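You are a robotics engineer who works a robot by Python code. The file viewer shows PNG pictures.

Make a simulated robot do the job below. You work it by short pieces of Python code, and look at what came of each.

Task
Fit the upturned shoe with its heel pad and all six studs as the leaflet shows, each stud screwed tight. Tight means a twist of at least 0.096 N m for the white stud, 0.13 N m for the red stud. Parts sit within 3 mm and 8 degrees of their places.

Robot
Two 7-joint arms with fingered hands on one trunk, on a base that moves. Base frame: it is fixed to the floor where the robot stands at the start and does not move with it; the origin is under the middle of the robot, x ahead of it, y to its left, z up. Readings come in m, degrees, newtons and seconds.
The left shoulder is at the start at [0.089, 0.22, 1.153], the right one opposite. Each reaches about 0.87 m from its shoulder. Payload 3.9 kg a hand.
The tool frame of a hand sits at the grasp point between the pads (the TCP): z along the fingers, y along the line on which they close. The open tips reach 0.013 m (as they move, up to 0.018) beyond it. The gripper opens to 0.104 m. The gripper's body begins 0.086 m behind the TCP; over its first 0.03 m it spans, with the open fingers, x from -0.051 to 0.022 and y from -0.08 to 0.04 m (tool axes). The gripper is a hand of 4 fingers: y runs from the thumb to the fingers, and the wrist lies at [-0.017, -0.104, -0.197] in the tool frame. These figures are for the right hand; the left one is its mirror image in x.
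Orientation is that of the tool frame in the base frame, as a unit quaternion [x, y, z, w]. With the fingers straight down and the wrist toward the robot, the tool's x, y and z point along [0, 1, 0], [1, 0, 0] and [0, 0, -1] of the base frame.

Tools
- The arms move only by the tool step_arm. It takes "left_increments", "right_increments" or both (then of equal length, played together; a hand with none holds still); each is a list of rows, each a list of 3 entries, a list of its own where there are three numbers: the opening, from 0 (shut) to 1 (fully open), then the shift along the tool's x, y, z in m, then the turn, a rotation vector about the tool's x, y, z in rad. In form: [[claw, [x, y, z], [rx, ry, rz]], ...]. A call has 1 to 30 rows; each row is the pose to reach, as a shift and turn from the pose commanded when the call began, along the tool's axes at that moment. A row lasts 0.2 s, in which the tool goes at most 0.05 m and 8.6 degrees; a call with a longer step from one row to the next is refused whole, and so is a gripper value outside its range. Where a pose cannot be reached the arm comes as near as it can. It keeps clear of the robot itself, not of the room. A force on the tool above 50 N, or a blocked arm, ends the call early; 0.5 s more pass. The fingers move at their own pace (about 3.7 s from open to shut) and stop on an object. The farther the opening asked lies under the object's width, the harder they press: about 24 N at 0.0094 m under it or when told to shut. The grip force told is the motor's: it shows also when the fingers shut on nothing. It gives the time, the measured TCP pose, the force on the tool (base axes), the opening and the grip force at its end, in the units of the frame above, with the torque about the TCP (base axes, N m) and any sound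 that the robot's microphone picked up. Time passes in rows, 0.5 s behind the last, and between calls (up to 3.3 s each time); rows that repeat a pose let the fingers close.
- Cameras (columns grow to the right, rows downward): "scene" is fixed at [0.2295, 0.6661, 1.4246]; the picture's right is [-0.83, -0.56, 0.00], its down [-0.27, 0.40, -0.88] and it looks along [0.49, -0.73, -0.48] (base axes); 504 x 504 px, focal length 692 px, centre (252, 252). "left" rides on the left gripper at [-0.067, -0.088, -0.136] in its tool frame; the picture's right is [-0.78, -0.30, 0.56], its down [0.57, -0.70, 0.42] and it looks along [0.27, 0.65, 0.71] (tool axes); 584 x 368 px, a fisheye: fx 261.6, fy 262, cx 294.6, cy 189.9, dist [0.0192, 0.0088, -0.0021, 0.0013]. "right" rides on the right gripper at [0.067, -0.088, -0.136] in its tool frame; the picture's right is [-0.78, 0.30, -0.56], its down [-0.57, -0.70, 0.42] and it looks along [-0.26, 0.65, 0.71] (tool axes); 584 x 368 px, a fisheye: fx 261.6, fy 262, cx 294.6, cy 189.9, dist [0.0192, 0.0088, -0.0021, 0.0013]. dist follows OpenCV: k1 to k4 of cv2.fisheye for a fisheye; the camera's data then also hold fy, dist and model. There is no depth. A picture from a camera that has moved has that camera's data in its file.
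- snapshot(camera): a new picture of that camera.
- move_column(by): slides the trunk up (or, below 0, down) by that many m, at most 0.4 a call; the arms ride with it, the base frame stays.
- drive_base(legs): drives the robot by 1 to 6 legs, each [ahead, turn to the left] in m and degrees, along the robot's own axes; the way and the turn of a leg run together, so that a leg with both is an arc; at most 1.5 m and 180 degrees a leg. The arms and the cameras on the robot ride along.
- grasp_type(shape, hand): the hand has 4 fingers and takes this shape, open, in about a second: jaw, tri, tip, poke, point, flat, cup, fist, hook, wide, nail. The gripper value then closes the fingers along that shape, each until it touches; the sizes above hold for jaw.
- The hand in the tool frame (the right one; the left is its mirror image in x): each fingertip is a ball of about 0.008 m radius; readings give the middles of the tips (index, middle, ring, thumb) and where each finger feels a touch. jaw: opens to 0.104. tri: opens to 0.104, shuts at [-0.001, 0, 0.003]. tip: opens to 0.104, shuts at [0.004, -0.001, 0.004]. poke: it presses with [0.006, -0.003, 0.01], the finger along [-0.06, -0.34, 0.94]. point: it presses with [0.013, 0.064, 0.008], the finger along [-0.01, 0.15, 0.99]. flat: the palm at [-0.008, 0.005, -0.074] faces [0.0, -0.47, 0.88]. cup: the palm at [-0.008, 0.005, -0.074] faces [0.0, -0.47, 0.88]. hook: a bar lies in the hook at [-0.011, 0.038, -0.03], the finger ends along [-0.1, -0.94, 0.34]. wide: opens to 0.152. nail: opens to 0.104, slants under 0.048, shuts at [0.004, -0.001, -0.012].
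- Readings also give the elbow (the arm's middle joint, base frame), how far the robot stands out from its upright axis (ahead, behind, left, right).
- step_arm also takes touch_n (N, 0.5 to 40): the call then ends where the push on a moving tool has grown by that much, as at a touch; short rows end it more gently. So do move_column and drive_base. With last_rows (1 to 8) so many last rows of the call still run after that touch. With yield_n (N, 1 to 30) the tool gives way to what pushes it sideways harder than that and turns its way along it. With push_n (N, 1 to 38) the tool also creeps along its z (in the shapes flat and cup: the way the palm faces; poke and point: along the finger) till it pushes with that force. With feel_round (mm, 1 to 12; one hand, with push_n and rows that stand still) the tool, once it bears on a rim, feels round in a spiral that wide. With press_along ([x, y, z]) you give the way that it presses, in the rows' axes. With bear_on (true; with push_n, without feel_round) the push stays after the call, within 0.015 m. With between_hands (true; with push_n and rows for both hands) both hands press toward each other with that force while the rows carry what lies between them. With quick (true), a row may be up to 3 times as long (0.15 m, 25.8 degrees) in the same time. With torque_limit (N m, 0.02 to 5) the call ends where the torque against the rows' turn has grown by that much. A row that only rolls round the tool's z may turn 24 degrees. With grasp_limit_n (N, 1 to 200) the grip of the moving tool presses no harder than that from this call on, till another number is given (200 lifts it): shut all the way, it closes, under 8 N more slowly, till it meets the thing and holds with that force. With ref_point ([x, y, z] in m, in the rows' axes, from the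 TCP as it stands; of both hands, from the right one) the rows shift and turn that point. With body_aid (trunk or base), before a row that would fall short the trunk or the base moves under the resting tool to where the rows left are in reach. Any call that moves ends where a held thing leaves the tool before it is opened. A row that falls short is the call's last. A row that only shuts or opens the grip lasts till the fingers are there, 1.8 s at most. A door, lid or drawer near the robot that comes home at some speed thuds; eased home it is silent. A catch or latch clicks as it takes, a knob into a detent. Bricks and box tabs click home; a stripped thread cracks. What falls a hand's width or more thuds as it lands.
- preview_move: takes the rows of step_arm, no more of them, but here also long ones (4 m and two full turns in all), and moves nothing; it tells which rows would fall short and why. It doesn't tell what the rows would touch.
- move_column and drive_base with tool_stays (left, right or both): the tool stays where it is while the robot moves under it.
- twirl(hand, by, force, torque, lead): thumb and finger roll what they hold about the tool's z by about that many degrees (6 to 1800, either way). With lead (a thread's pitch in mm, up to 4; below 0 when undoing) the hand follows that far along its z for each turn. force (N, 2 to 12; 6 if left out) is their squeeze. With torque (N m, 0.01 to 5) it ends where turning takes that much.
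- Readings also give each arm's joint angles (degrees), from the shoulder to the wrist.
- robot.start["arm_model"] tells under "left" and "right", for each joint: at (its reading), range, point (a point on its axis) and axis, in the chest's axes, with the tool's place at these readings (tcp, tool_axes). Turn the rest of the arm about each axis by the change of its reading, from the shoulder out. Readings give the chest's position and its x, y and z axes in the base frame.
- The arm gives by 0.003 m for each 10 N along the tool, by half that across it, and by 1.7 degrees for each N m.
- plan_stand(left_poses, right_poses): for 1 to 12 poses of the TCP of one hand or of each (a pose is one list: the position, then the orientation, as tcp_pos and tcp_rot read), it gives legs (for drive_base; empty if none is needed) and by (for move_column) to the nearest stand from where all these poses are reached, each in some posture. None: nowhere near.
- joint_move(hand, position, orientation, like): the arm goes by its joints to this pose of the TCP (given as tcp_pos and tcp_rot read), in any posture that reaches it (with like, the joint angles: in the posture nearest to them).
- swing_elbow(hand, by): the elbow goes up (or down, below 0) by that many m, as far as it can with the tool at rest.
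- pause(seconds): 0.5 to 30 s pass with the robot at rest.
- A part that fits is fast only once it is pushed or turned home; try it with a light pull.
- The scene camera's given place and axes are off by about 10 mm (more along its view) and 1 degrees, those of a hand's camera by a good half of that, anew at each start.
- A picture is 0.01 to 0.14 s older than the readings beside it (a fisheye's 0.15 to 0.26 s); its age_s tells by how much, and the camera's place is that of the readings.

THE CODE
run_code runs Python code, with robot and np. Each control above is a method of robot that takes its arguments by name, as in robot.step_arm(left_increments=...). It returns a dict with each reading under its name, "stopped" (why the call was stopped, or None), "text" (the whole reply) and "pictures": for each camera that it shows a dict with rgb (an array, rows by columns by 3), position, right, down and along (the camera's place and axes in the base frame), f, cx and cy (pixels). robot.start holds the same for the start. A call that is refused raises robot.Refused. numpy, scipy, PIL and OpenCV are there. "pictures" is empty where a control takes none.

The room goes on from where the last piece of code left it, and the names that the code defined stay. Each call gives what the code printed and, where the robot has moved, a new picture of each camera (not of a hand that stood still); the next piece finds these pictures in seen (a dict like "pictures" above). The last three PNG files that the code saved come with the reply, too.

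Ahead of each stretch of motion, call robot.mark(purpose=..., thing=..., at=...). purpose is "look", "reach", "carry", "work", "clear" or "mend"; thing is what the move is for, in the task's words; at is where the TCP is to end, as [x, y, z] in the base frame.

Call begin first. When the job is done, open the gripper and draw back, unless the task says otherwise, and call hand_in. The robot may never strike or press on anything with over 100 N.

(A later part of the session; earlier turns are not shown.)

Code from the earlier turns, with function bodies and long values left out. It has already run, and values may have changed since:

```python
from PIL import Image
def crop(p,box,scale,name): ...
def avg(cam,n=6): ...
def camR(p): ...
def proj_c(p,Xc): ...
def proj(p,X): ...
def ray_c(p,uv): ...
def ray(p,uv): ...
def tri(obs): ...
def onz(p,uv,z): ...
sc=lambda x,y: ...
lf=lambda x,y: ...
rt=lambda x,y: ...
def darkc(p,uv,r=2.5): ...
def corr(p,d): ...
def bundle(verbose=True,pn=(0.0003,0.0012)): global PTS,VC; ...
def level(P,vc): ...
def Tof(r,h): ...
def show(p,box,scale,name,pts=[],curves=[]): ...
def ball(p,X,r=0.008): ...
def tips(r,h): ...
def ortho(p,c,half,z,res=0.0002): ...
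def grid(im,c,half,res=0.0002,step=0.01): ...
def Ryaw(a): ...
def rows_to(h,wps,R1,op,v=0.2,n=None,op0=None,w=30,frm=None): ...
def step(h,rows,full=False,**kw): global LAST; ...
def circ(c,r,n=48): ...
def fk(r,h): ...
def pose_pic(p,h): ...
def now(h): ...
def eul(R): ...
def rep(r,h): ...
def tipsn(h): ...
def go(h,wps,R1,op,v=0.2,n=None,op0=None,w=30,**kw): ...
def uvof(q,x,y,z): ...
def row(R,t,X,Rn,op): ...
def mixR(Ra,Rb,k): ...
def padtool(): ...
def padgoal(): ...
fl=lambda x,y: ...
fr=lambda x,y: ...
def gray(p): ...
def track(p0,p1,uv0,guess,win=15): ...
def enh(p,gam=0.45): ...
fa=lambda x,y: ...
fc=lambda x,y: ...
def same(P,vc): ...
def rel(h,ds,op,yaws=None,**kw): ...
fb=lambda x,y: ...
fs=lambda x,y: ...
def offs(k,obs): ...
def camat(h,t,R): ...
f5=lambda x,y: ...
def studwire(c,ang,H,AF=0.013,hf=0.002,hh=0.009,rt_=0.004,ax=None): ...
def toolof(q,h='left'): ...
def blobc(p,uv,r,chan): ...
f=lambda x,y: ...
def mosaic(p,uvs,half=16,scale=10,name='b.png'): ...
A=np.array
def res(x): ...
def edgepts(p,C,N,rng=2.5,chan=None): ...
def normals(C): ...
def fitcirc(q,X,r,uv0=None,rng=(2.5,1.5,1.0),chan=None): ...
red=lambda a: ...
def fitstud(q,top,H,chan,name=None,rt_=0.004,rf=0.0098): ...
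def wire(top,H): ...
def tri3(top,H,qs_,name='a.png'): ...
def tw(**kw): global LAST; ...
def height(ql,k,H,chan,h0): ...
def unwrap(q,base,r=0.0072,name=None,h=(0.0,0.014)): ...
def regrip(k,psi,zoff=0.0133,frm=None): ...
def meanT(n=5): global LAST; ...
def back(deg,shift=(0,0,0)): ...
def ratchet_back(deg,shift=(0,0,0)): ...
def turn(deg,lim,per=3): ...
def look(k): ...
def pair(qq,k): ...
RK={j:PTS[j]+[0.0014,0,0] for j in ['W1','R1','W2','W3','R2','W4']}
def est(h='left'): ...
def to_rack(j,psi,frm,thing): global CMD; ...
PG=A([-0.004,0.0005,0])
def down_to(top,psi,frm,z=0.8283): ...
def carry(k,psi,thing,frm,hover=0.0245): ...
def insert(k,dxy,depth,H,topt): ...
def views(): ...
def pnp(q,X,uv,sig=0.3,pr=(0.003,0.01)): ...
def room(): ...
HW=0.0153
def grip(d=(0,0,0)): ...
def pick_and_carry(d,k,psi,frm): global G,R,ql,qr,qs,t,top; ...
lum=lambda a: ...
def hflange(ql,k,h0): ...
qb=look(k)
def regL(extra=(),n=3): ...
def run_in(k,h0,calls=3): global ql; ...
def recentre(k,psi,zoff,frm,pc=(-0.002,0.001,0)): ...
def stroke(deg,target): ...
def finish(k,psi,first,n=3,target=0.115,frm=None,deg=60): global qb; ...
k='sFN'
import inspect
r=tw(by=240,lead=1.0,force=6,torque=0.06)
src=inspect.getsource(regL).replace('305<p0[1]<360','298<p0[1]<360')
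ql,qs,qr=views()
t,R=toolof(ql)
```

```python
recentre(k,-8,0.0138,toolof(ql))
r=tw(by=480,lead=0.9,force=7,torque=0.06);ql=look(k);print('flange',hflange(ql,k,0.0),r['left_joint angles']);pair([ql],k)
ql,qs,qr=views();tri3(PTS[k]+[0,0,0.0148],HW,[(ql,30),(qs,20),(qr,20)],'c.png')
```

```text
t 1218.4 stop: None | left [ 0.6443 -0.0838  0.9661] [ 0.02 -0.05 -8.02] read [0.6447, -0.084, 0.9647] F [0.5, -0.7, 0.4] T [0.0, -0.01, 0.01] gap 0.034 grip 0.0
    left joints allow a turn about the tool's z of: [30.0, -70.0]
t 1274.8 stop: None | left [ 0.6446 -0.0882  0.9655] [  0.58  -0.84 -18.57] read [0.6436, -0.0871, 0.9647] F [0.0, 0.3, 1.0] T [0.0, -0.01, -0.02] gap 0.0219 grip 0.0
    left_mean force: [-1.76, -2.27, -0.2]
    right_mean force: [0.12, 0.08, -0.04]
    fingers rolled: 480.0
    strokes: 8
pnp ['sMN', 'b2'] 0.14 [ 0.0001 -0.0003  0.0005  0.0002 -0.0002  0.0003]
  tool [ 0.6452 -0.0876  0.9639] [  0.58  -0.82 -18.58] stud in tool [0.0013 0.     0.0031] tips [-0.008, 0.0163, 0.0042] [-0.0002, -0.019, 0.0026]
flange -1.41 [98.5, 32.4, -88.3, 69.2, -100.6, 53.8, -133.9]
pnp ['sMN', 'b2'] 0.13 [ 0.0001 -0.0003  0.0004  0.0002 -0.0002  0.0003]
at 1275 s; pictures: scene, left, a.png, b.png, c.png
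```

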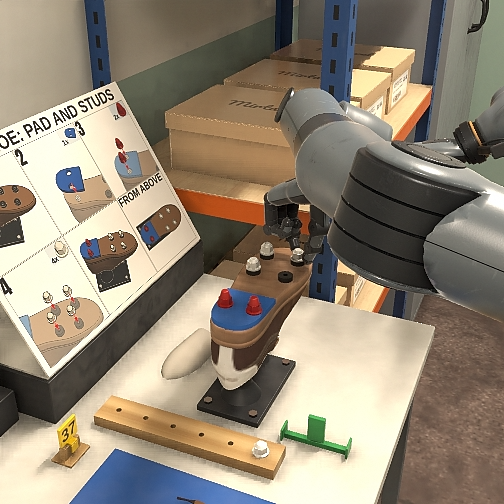

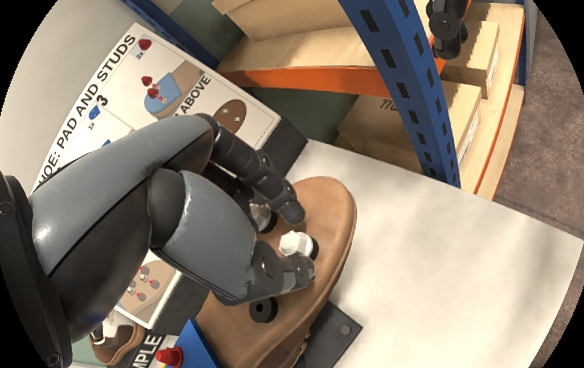

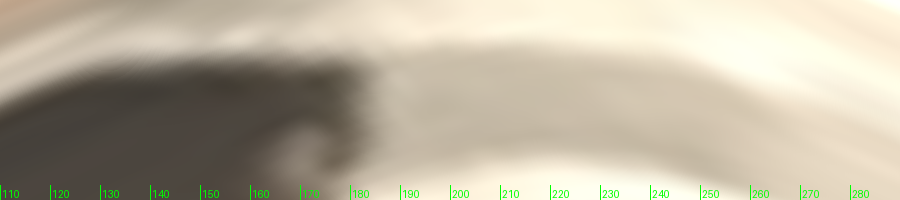

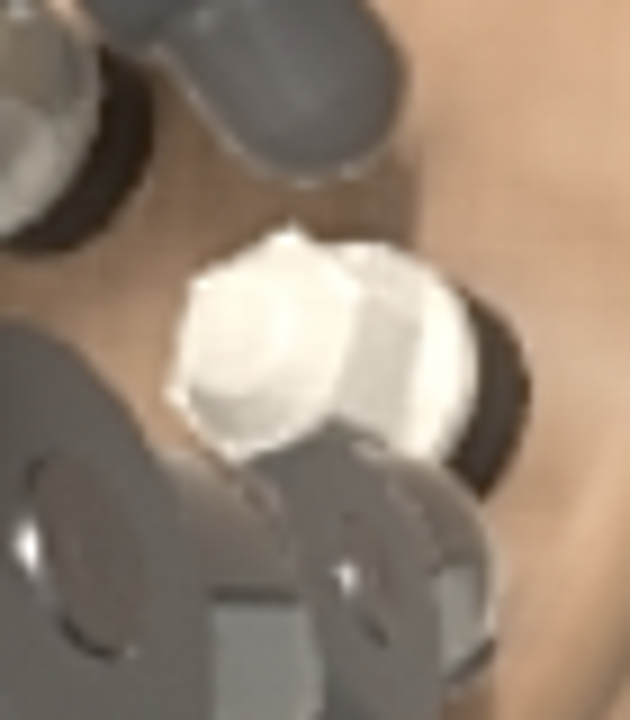

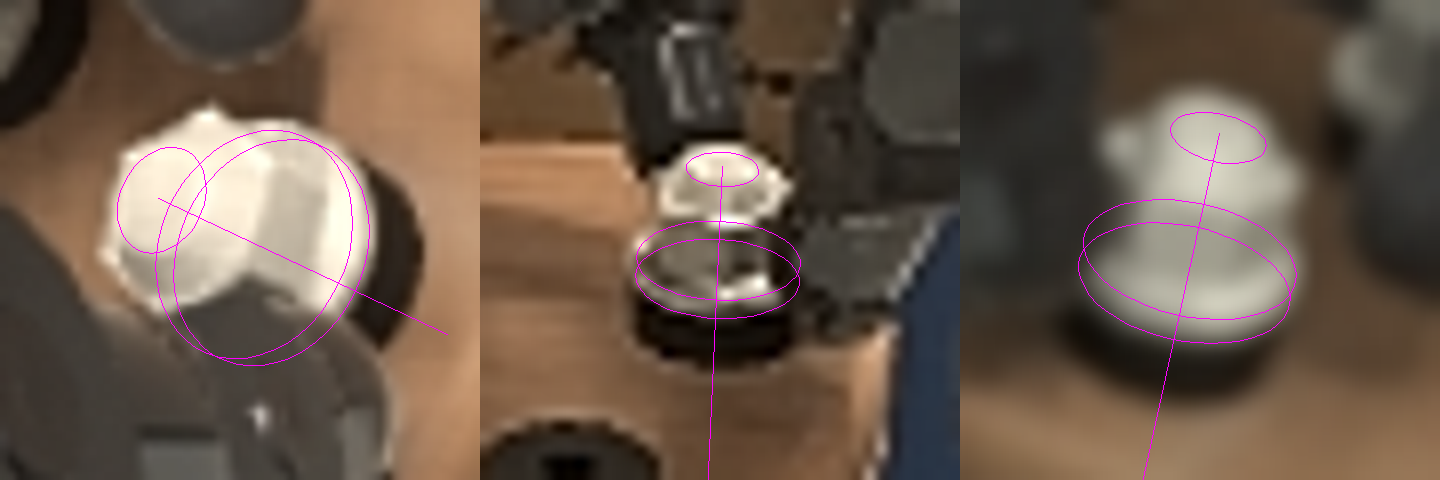

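```python
finish(k,-7,24,n=3,frm=toolof(ql))
```

```text
t 1277.1 stop: None | left [ 0.6442 -0.0833  0.9644] [-0.1  -0.41 -7.06] read [0.6438, -0.0829, 0.9643] F [-1.6, 0.5, 0.7] T [0.0, -0.04, 0.11] gap 0.0107 grip 23.4
    left_mean force: [-0.47, -0.21, 0.04]
    left_touch: [[-0.0063, 0.0068, 0.0033], -, -, [0.0001, -0.0064, 0.0012]]
    right_mean force: [-0.2, -0.08, -0.09]
    left joints allow a turn about the tool's z of: [30.0, -70.0]
t 1279.3 stop: stopped in row 7 (left hand): the torque grew by the amount asked; the commanded pose is now the measured one | left [ 0.6464 -0.0827  0.9632] [  0.29  -0.18 -20.26] read [0.6452, -0.0845, 0.9638] F [-1.8, -0.7, 0.4] T [0.01, -0.02, 0.11] gap 0.0107 grip 23.9
    left_touch: [[-0.0067, 0.0073, 0.0032], -, -, [-0.0012, -0.0075, 0.0021]]
    left joints allow a turn about the tool's z of: [20.0, -80.0]
    stopped in row 7 (left hand): the torque grew by the amount asked; the commanded pose is now the measured one
Tz [0.13 0.16 0.14] T [ 0.0067 -0.0133  0.1433] F [-1.0733 -0.04   -0.13  ]
pnp ['sMN', 'b2'] 0.08 [-0.0002 -0.     -0.      0.0002 -0.0001 -0.0001]
  tool [ 0.6462 -0.0832  0.9626] [  0.27  -0.19 -20.26] stud in tool [-0.0032  0.0006  0.0018] tips [-0.0077, 0.0113, 0.0035] [-0.0002, -0.0133, 0.0026]
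flange -0.89
at 1281 s; pictures: scene, left, a.png, b.png
```

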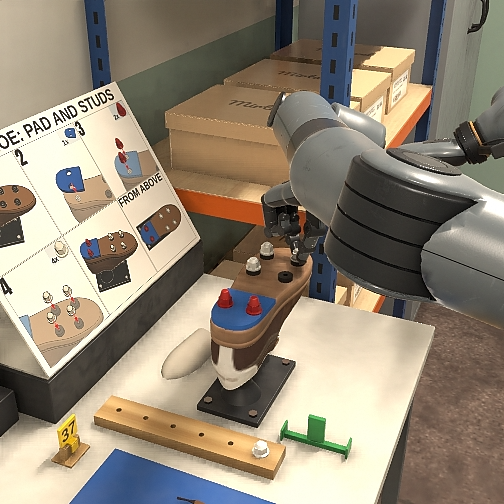

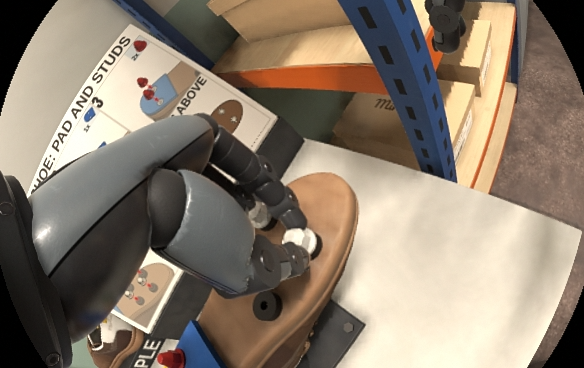

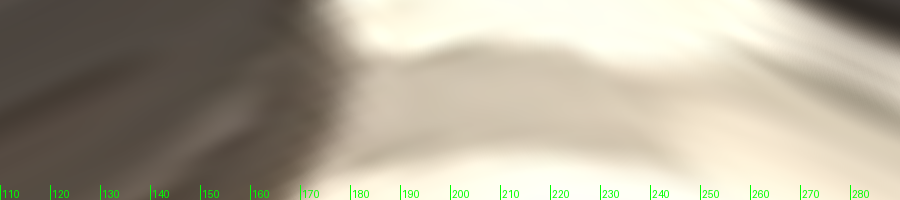

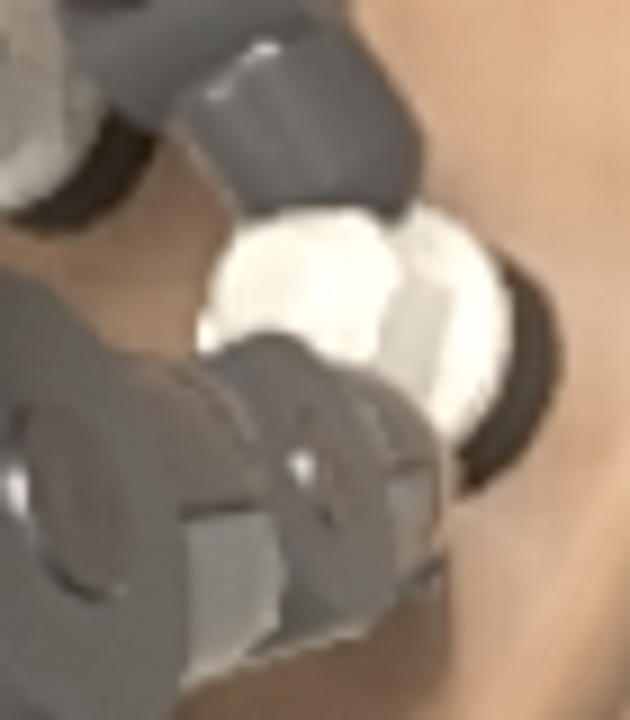

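```python
to_rack('W4',-5,toolof(qb),('white stud','white stud'))
q=regL();t,R=toolof(q);print(t,eul(R))
show(q,(290,220,360,290),13,'a.png',curves=wire(RK['W4'],0.0153))
```

```text
t 1282.3 stop: None | left [ 0.6455 -0.0845  0.9647] [  0.2   -0.19 -20.45] read [0.6455, -0.0845, 0.9635] F [-0.6, 0.5, 0.1] T [-0.01, 0.0, -0.01] gap 0.0256 grip 0.2
    left_mean force: [-0.42, 0.12, 0.12]
    right_mean force: [0.04, 0.11, -0.06]
    left joints allow a turn about the tool's z of: [20.0, -80.0]
t 1285.9 stop: None | left [0.5538 0.1493 0.8708] [ 0.05  0.11 -5.35] read [0.554, 0.15, 0.8706] F [0.5, -0.5, 0.4] T [-0.01, -0.02, 0.02] gap 0.0262 grip 0.1
    left joints allow a turn about the tool's z of: [20.0, -320.0]
[0.5557 0.1496 0.868 ] [0.5535 0.1494 0.8704] [-0.01  0.11 -5.39] [86.2, 72.4, -94.4, 109.6, -119.7, 48.6, -114.1]
pnp ['b1'] 0.17 [-0.0005 -0.0014  0.      0.0011 -0.0004 -0.0003]
[0.5548 0.1488 0.8713] [-0.02  0.04 -5.41]
at 1286 s; pictures: scene, left, a.png
```

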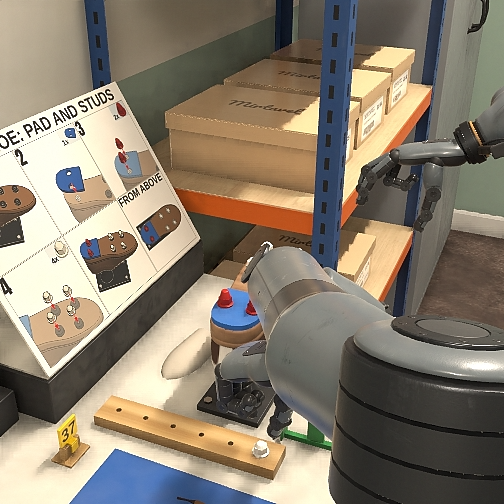

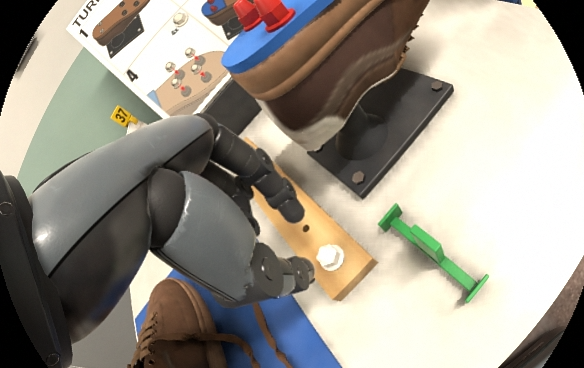

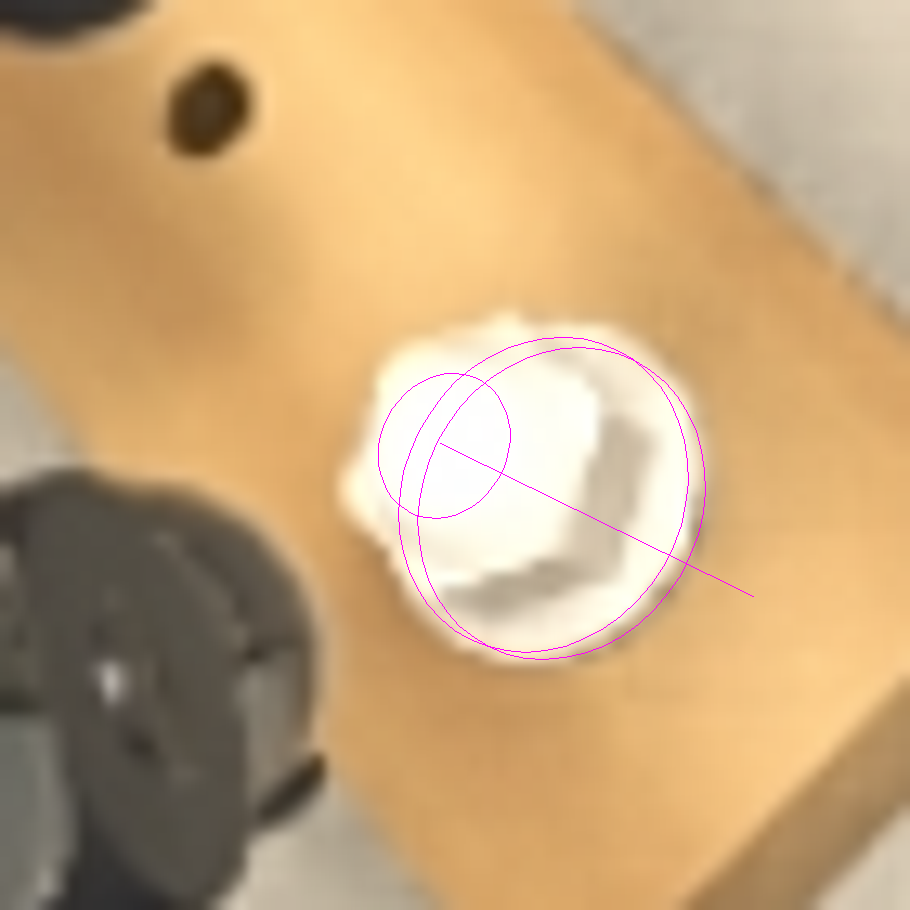

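```python
j='W4'
top=onz(q,proj(q,RK[j])[0]+A([-5,-5])/13,RK[j][2]);print(top)
for uv,dz in (((650,435),-0.013),((620,578),-0.013),((505,315),-0.006),((340,487),-0.006),((385,365),-0.006)):
    p=onz(q,A([290,220])+A(uv)/13-0.5,top[2]+dz)-top;print(np.degrees(np.arctan2(p[1],p[0]))%60,np.hypot(p[0],p[1]))
Image.fromarray(unwrap(q,top-[0,0,0.0148])).save('b.png')
```

```text
[0.5558 0.1461 0.8298]
22.69521802246244 0.00768830349848449
12.529908015911843 0.007662149993552435
25.14747635472709 0.009475614395672991
0.13741297152247967 0.010207093715351253
15.042118994620425 0.010388685382150339
at 1286 s; pictures: b.png
```

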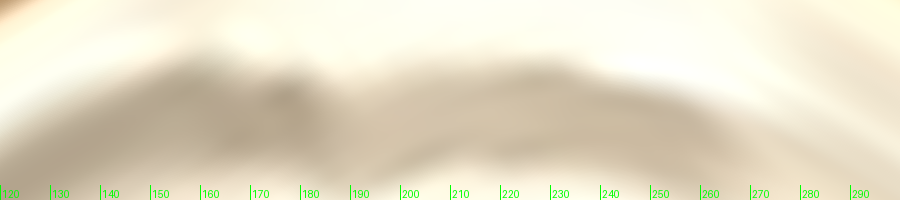

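```python
down_to(top,-1,((t+CMD[0])/2,R),z=0.8295)
q=regL();t,R=toolof(q);print(t,eul(R),t+R@PG-top)
show(q,(250,190,350,300),9,'a.png',curves=wire(np.r_[(t+R@PG)[:2],top[2]],0.0153))
```

```text
t 1288.1 stop: None | left [0.5555 0.1499 0.829 ] [ 0.05  0.02 -1.13] read [0.5547, 0.1519, 0.8293] F [0.7, 0.1, -0.1] T [-0.01, 0.01, -0.05] gap 0.0224 grip 0.0
    left joints allow a turn about the tool's z of: [30.0, -320.0]
[0.5554 0.1501 0.8295] [0.555  0.1509 0.8296] [ 0.1   0.06 -1.03]
pnp ['b1'] 0.06 [-0.0006 -0.0003  0.0001  0.0002 -0.0004 -0.0001]
[0.5555 0.1512 0.83  ] [ 0.11  0.04 -1.02] [0.0001 0.0011 0.0002]
at 1288 s; pictures: scene, left, a.png
```

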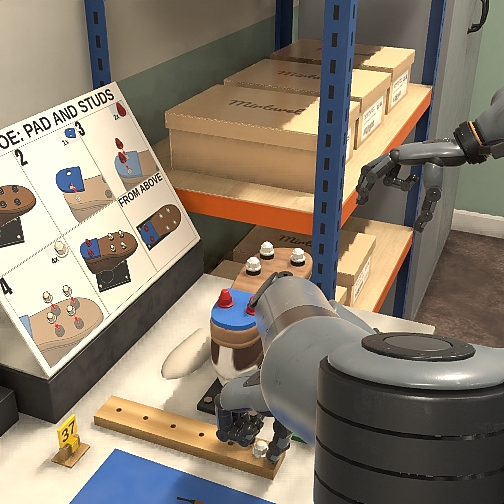

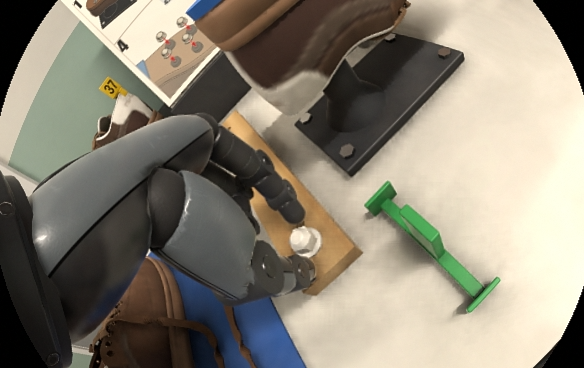

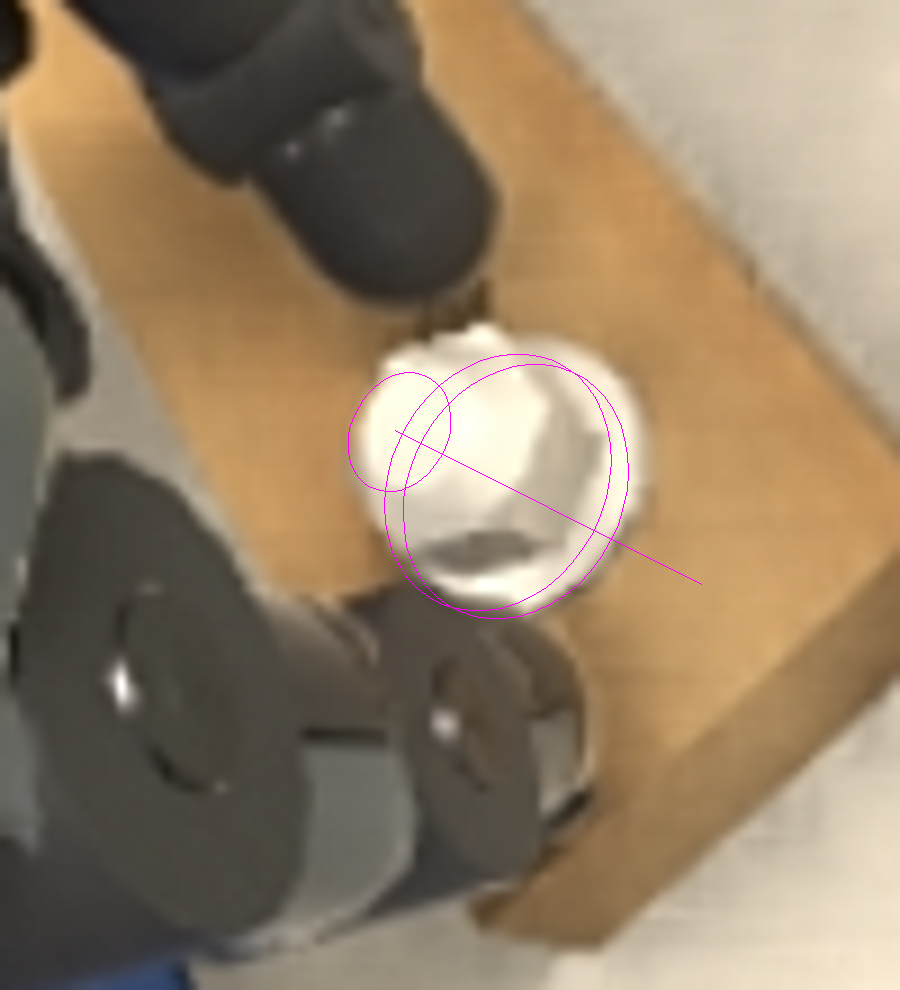

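```python
k='sMN';FREE=[]
pick_and_carry((-0.001,0.0003,0.0005),k,8,(t,R))
```

```text
t 1289.8 stop: None | left [0.5554 0.15   0.8301] [ 0.16  0.04 -1.04] read [0.5559, 0.1501, 0.828] F [0.0, -0.4, 0.2] T [-0.04, 0.01, 0.0] gap 0.0118 grip 9.7
    left_mean force: [-0.08, -0.24, -0.03]
    left_touch: [[-0.0053, 0.0066, 0.0044], -, -, [-0.0012, -0.0081, 0.0024]]
    right_mean force: [0.12, -0.2, -0.23]
    left joints allow a turn about the tool's z of: [30.0, -320.0]
t 1293.8 stop: None | left [ 0.6392 -0.0327  0.9798] [-0.06  0.07  8.16] read [0.6387, -0.0316, 0.9784] F [-0.1, 0.5, 0.0] T [0.03, 0.04, 0.01] gap 0.0114 grip 10.5
    left_mean force: [0.15, -0.31, -0.11]
    left_touch: [[-0.0058, 0.0073, 0.0038], -, -, [-0.0023, -0.0077, 0.0029]]
    right_mean force: [-0.14, -0.24, 0.15]
    left joints allow a turn about the tool's z of: [40.0, -70.0]
pnp ['b1', 'b2'] 0.15 [ 0.0007  0.0001  0.     -0.0001  0.0008 -0.0005]
[ 0.6392 -0.033   0.978 ] [-0.13  0.08  8.17]
[0.0037 0.0002 0.028 ] [[292.8587 237.2296]]
at 1294 s; pictures: scene, left, a.png, b.png
```

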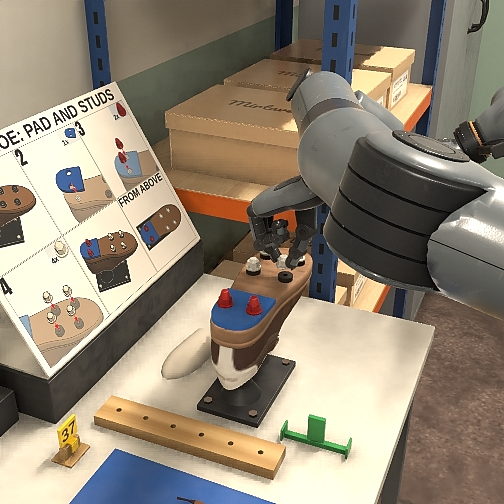

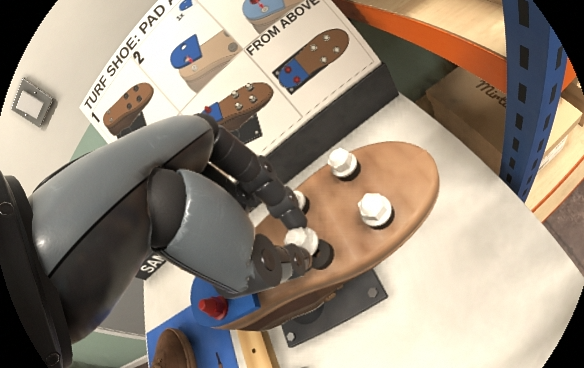

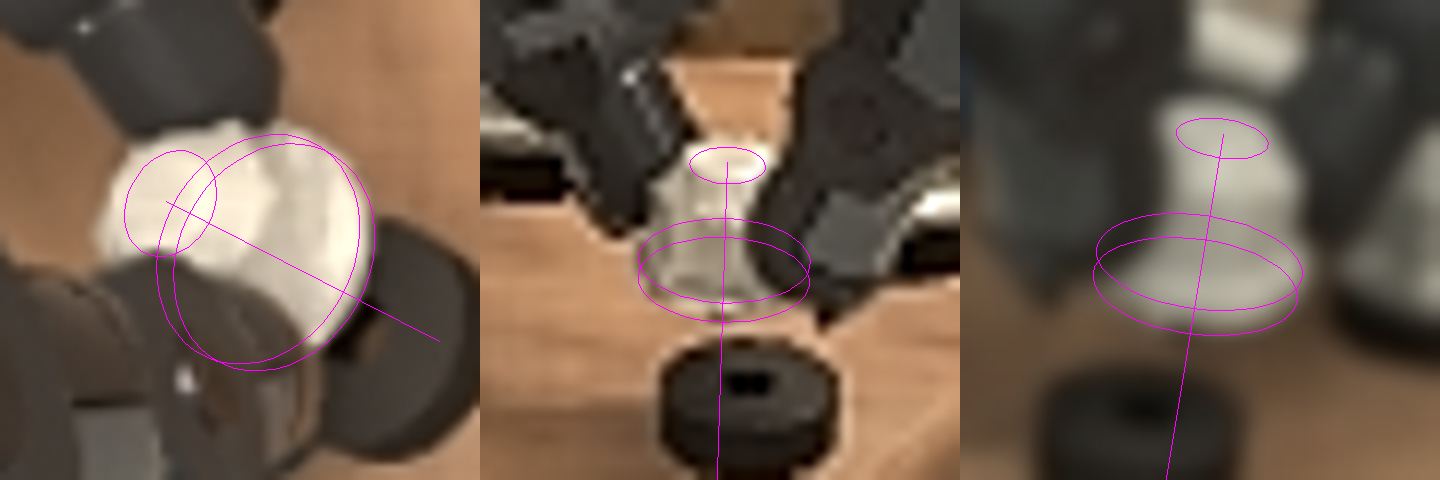

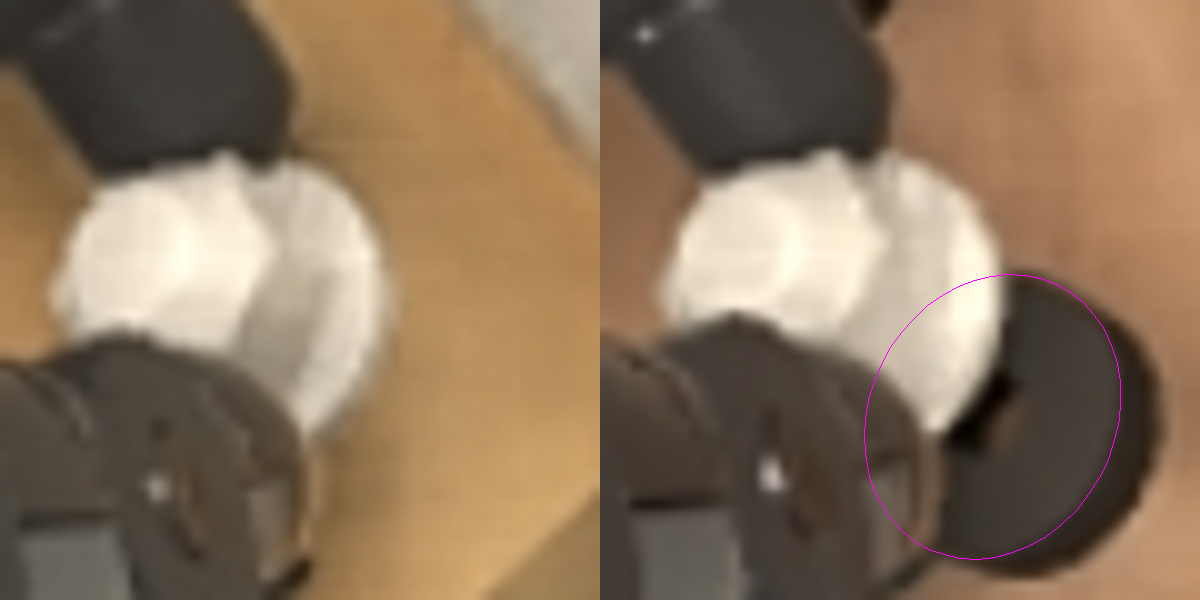

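```python
r=rel('left',[[-0.002,0,-0.002],[-0.0036,0.0001,-0.005]],0.0)
ql,qs,qr=views();t,R=toolof(ql);TT=PG+[-0.0001,0.0004,-0.001];top=t+R@TT;print(t,eul(R),'top',top-PTS[k])
tri3(top,HW,[(enh(ql,.7),30),(enh(qs,.7),20),(enh(qr,.7),20)],'a.png')
tri3(np.r_[PTS[k][:2],top[2]],HW,[(enh(ql,.7),30),(enh(qs,.7),20),(enh(qr,.7),20)],'b.png')
show(enh(ql,.7),(278,212,338,272),12,'c.png',curves=[circ(PTS[k],0.0102)])
for q_ in (ql,qs,qr): print([(proj(q_,PTS[k]+[0,0,.01]+A(e)*.001)-proj(q_,PTS[k]+[0,0,.01]))[0] for e in np.eye(3)])
```

```text
t 1294.4 stop: None | left [ 0.6335 -0.0333  0.9735] [-0.2  -0.03  8.23] read [0.6335, -0.0334, 0.9729] F [0.2, -0.4, -0.4] T [-0.02, 0.02, 0.0] gap 0.0114 grip 9.8
    left_touch: [[-0.0059, 0.0067, 0.0036], -, -, [-0.0018, -0.0078, 0.0027]]
    left joints allow a turn about the tool's z of: [50.0, -80.0]
pnp ['b1', 'b2'] 0.22 [-0.0014 -0.0015  0.0007  0.0017 -0.0016  0.0005]
[ 0.6365 -0.0325  0.9735] [-0.1  -0.14  8.24] top [0.0014 0.0006 0.0235]
[array([-0.2929, -1.3437]), array([-1.2634,  0.5815]), array([-0.814, -0.419])]
[array([-0.6215, -0.2063]), array([-0.3791,  0.2987]), array([ 0.0232, -0.6313])]
[array([ 0.6701, -0.203 ]), array([-0.5604, -0.3739]), array([ 0.1315, -0.8071])]
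at 1294 s; pictures: scene, left, a.png, b.png, c.png
```

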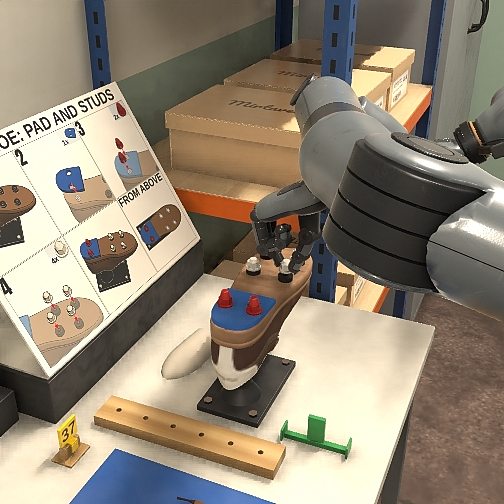

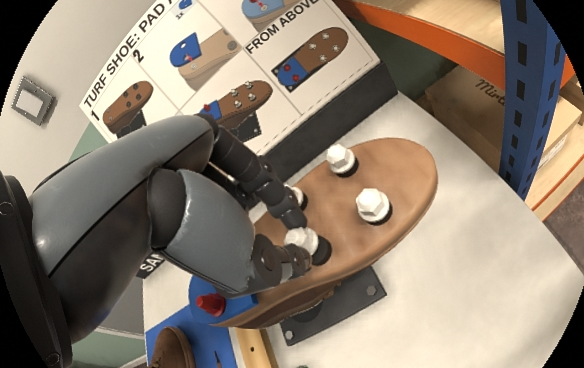

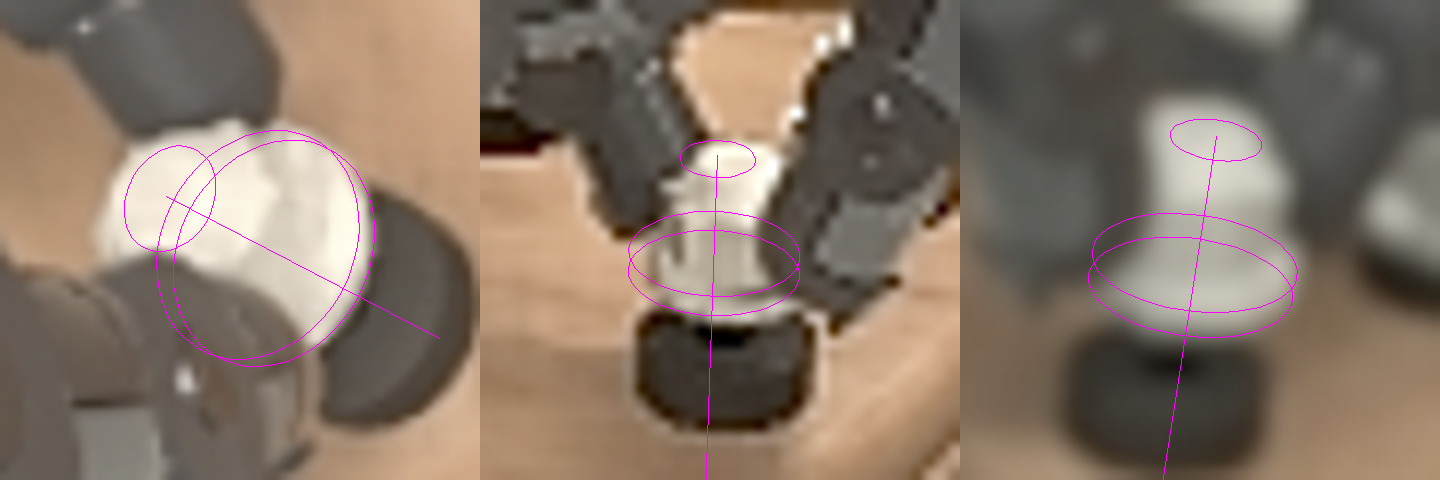

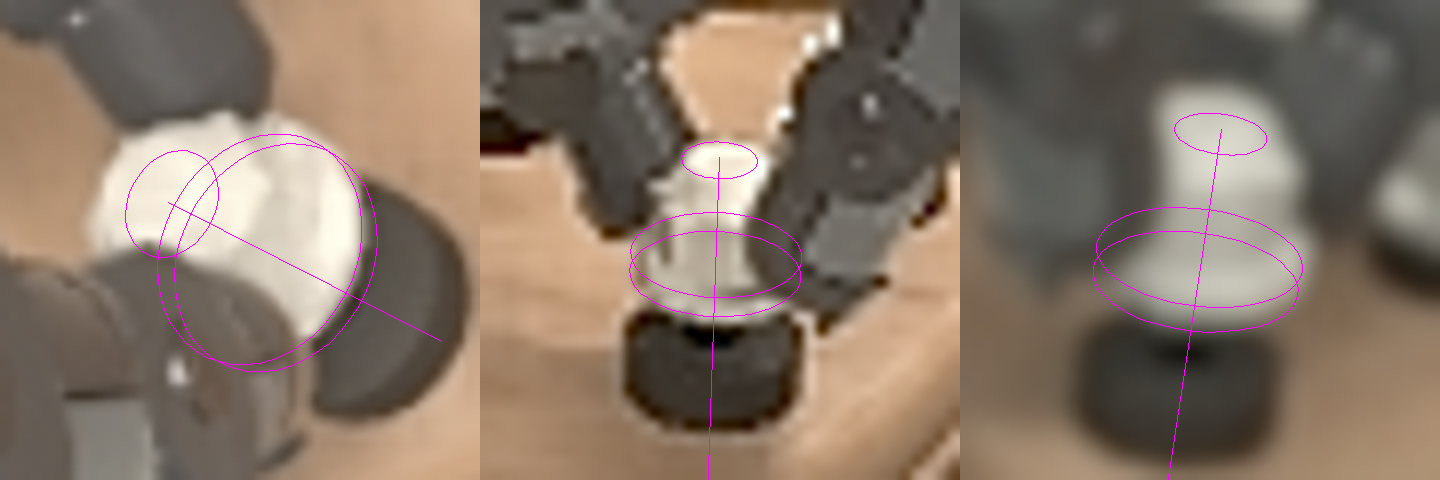

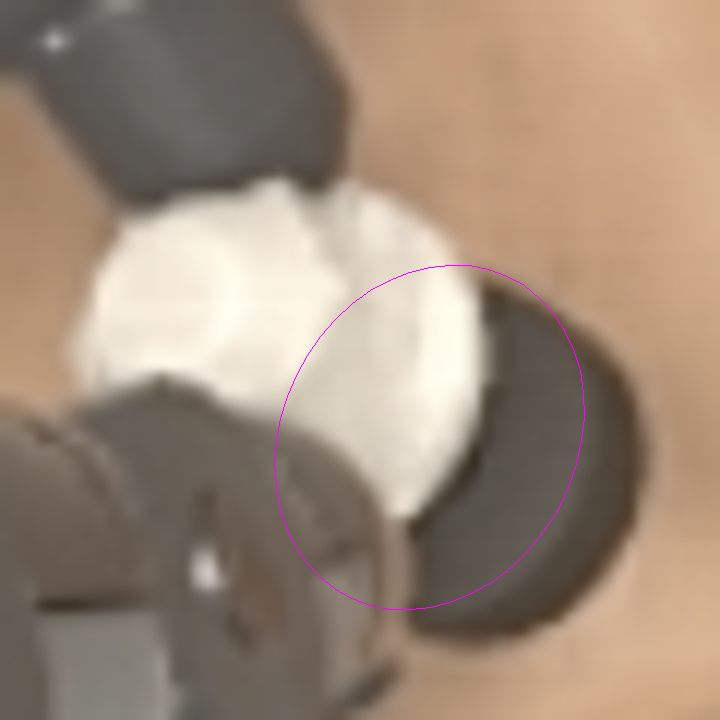

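```python
ql,qs,qr=views();t,R=toolof(ql);top=t+R@TT;print(t,eul(R),'top',top-PTS[k])
tri3(top,HW,[(enh(ql,.7),30),(enh(qs,.7),20),(enh(qr,.7),20)],'a.png')
tri3(np.r_[PTS[k][:2],top[2]],HW,[(enh(ql,.7),30),(enh(qs,.7),20),(enh(qr,.7),20)],'b.png')
show(enh(ql,.7),(278,212,338,272),12,'c.png',curves=[circ(PTS[k],0.0102)])
```

```text
pnp ['b1', 'b2'] 0.22 [-0.0014 -0.0015  0.0007  0.0017 -0.0016  0.0005]
[ 0.6365 -0.0326  0.9735] [-0.1  -0.14  8.24] top [0.0014 0.0006 0.0235]
at 1294 s; pictures: a.png, b.png, c.png
```

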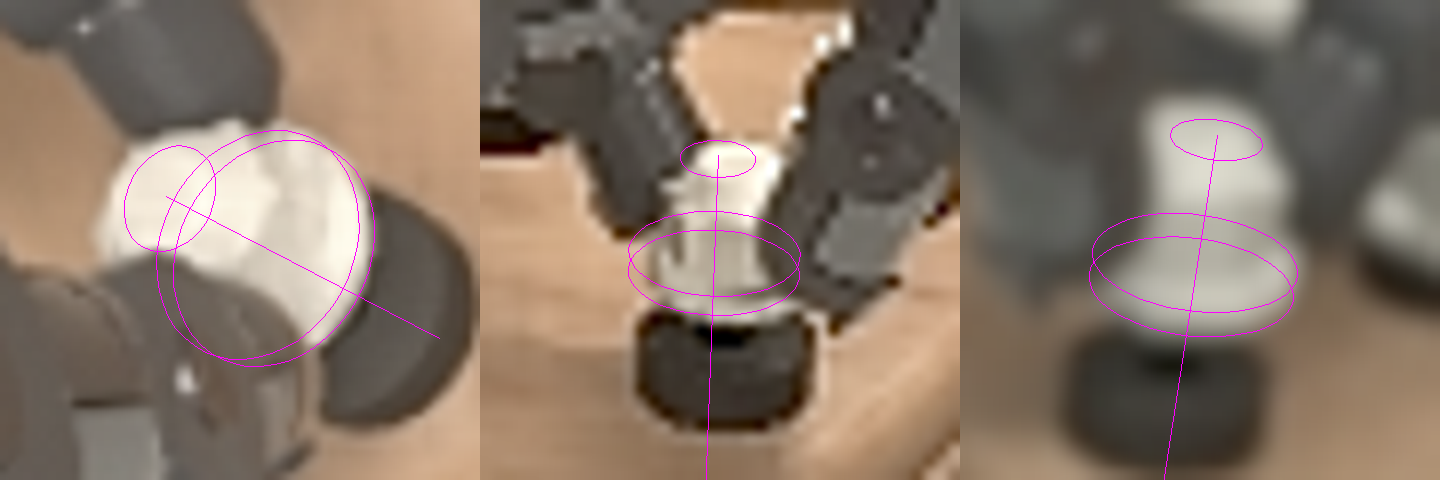

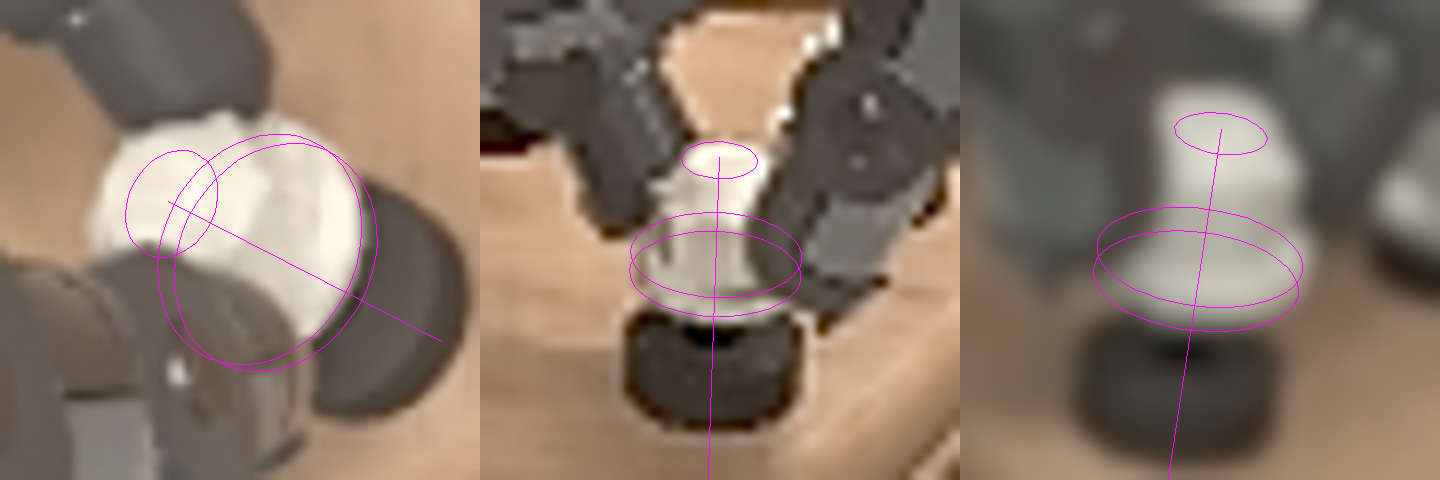

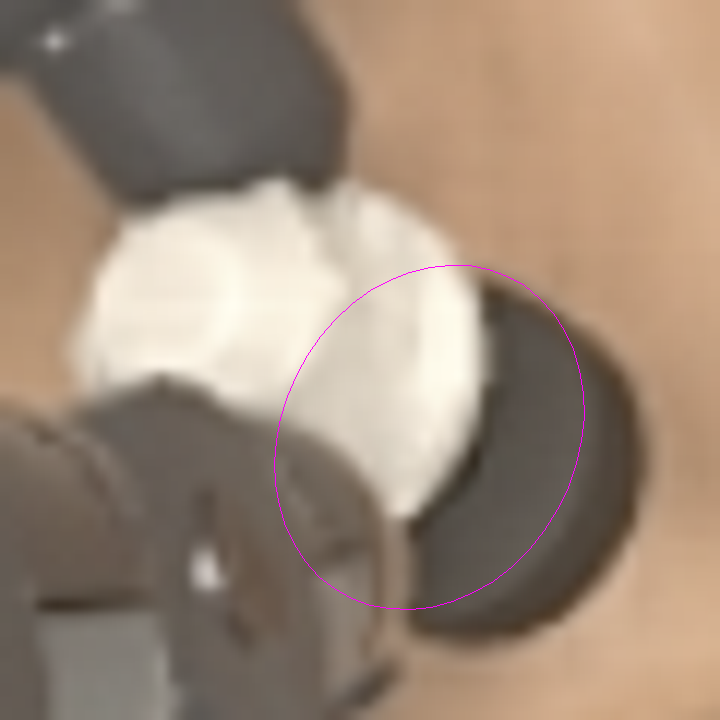

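```python
LAST=robot.pause(seconds=0.5)
ql,qs,qr=views();t,R=toolof(ql);top=t+R@TT;print(t,eul(R),'top',top-PTS[k])
tri3(top,HW,[(enh(ql,.7),30),(enh(qs,.7),20),(enh(qr,.7),20)],'a.png')
tri3(np.r_[PTS[k][:2],top[2]],HW,[(enh(ql,.7),30),(enh(qs,.7),20),(enh(qr,.7),20)],'b.png')
show(enh(ql,.7),(278,212,338,272),12,'c.png',curves=[circ(PTS[k],0.0102)])
```

```text
pnp ['b1', 'b2'] 0.08 [ 0.0002 -0.0003  0.0002  0.0003  0.0002 -0.0003]
[ 0.6346 -0.0332  0.9715] [-0.16  0.06  8.15] top [-0.0004  0.      0.0215]
at 1295 s; pictures: scene, a.png, b.png, c.png
```

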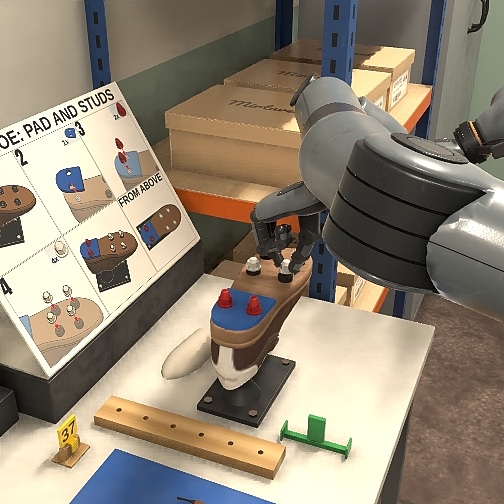

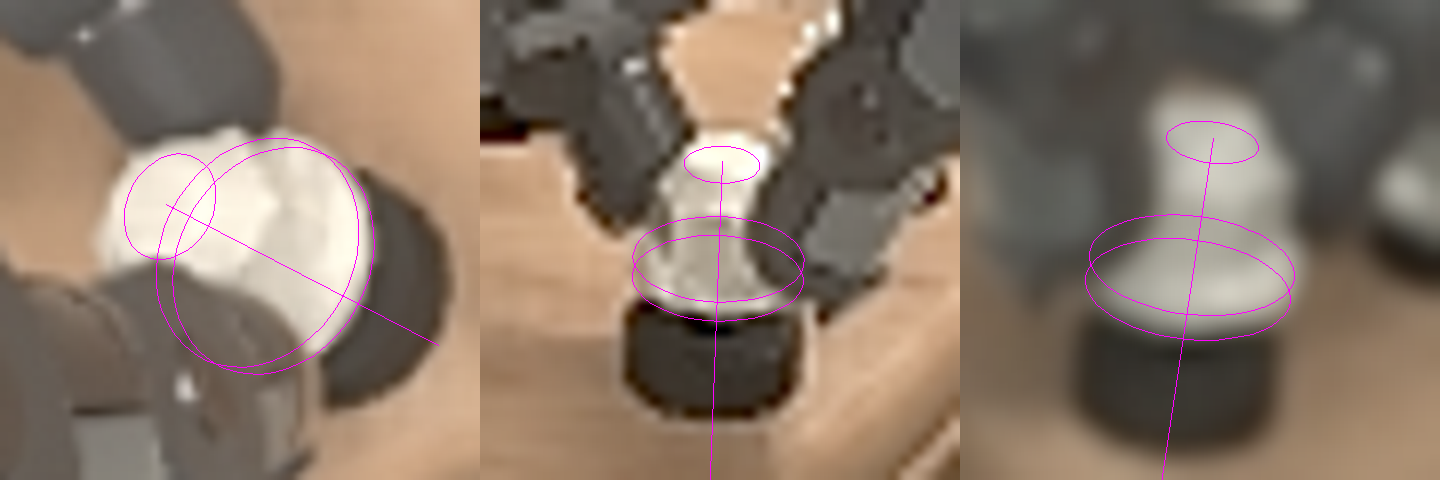

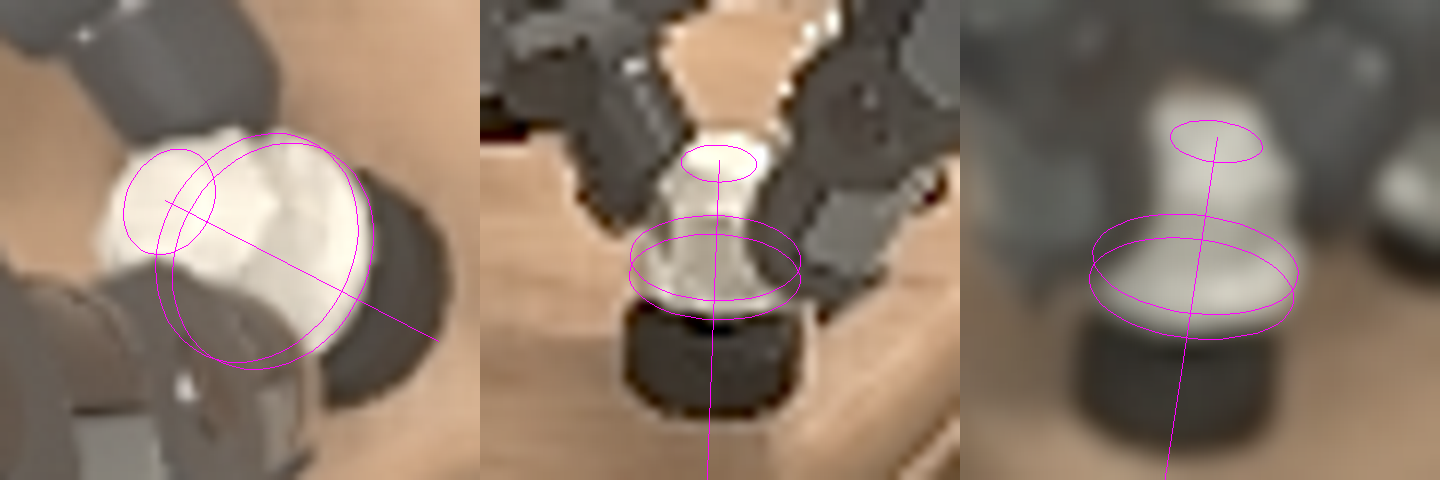

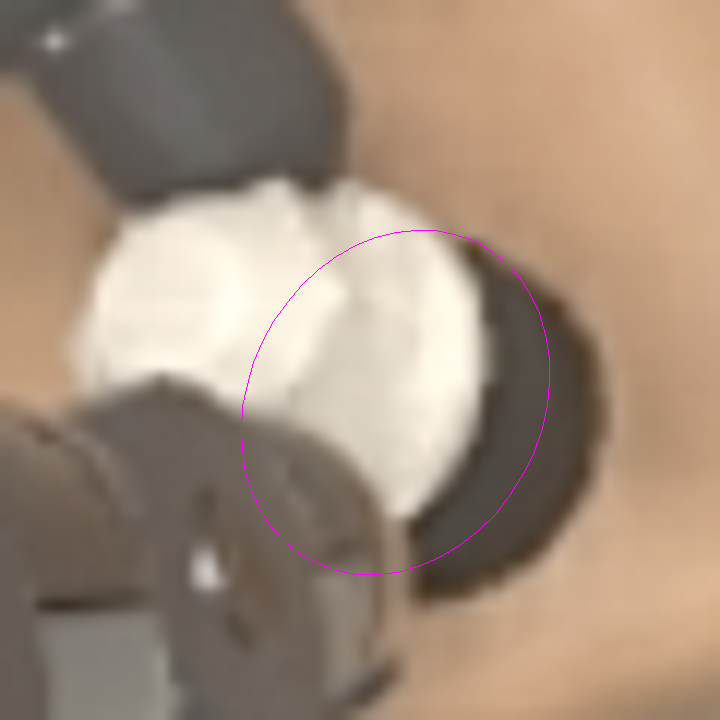

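```python
r=rel('left',[[0.0006,0.0007,-z] for z in (0.0003,0.0015,0.003,0.0045,0.006)],0.0,touch_n=2.5)
LAST=robot.pause(seconds=0.5);print(LAST['left_mean force'])
ql,qs,qr=views();t,R=toolof(ql);top=t+R@TT;print(t,eul(R),'top',top-PTS[k],hflange(ql,k,0.003))
tri3(PTS[k]+[0,0,0.0182],HW,[(enh(ql,.7),30),(enh(qs,.7),20),(enh(qr,.7),20)],'b.png')
```

```text
t 1296.5 stop: stopped in row 5 (left hand): the force on the tool changed by as much as was asked; the commanded pose now lies on the row's line, as far along as the tool got | left [ 0.6326 -0.0325  0.9711] [-0.08  0.02  8.19] read [0.6343, -0.0326, 0.9717] F [-0.4, 0.6, 0.2] T [0.01, 0.03, 0.01] gap 0.0115 grip 10.1
    left_touch: [[-0.006, 0.0072, 0.0035], -, -, [-0.0022, -0.0072, 0.003]]
    left joints allow a turn about the tool's z of: [50.0, -80.0]
    stopped in row 5 (left hand): the force on the tool changed by as much as was asked; the commanded pose now lies on the row's line, as far along as the tool got
[0.2, -0.12, 1.31]
pnp ['b1', 'b2'] 0.17 [ 0.0006 -0.0004  0.0004  0.0006  0.0006 -0.0004]
[ 0.6343 -0.0327  0.9698] [-0.15  0.05  8.17] top [-0.0008  0.0005  0.0199] 6.21
at 1297 s; pictures: scene, b.png
```

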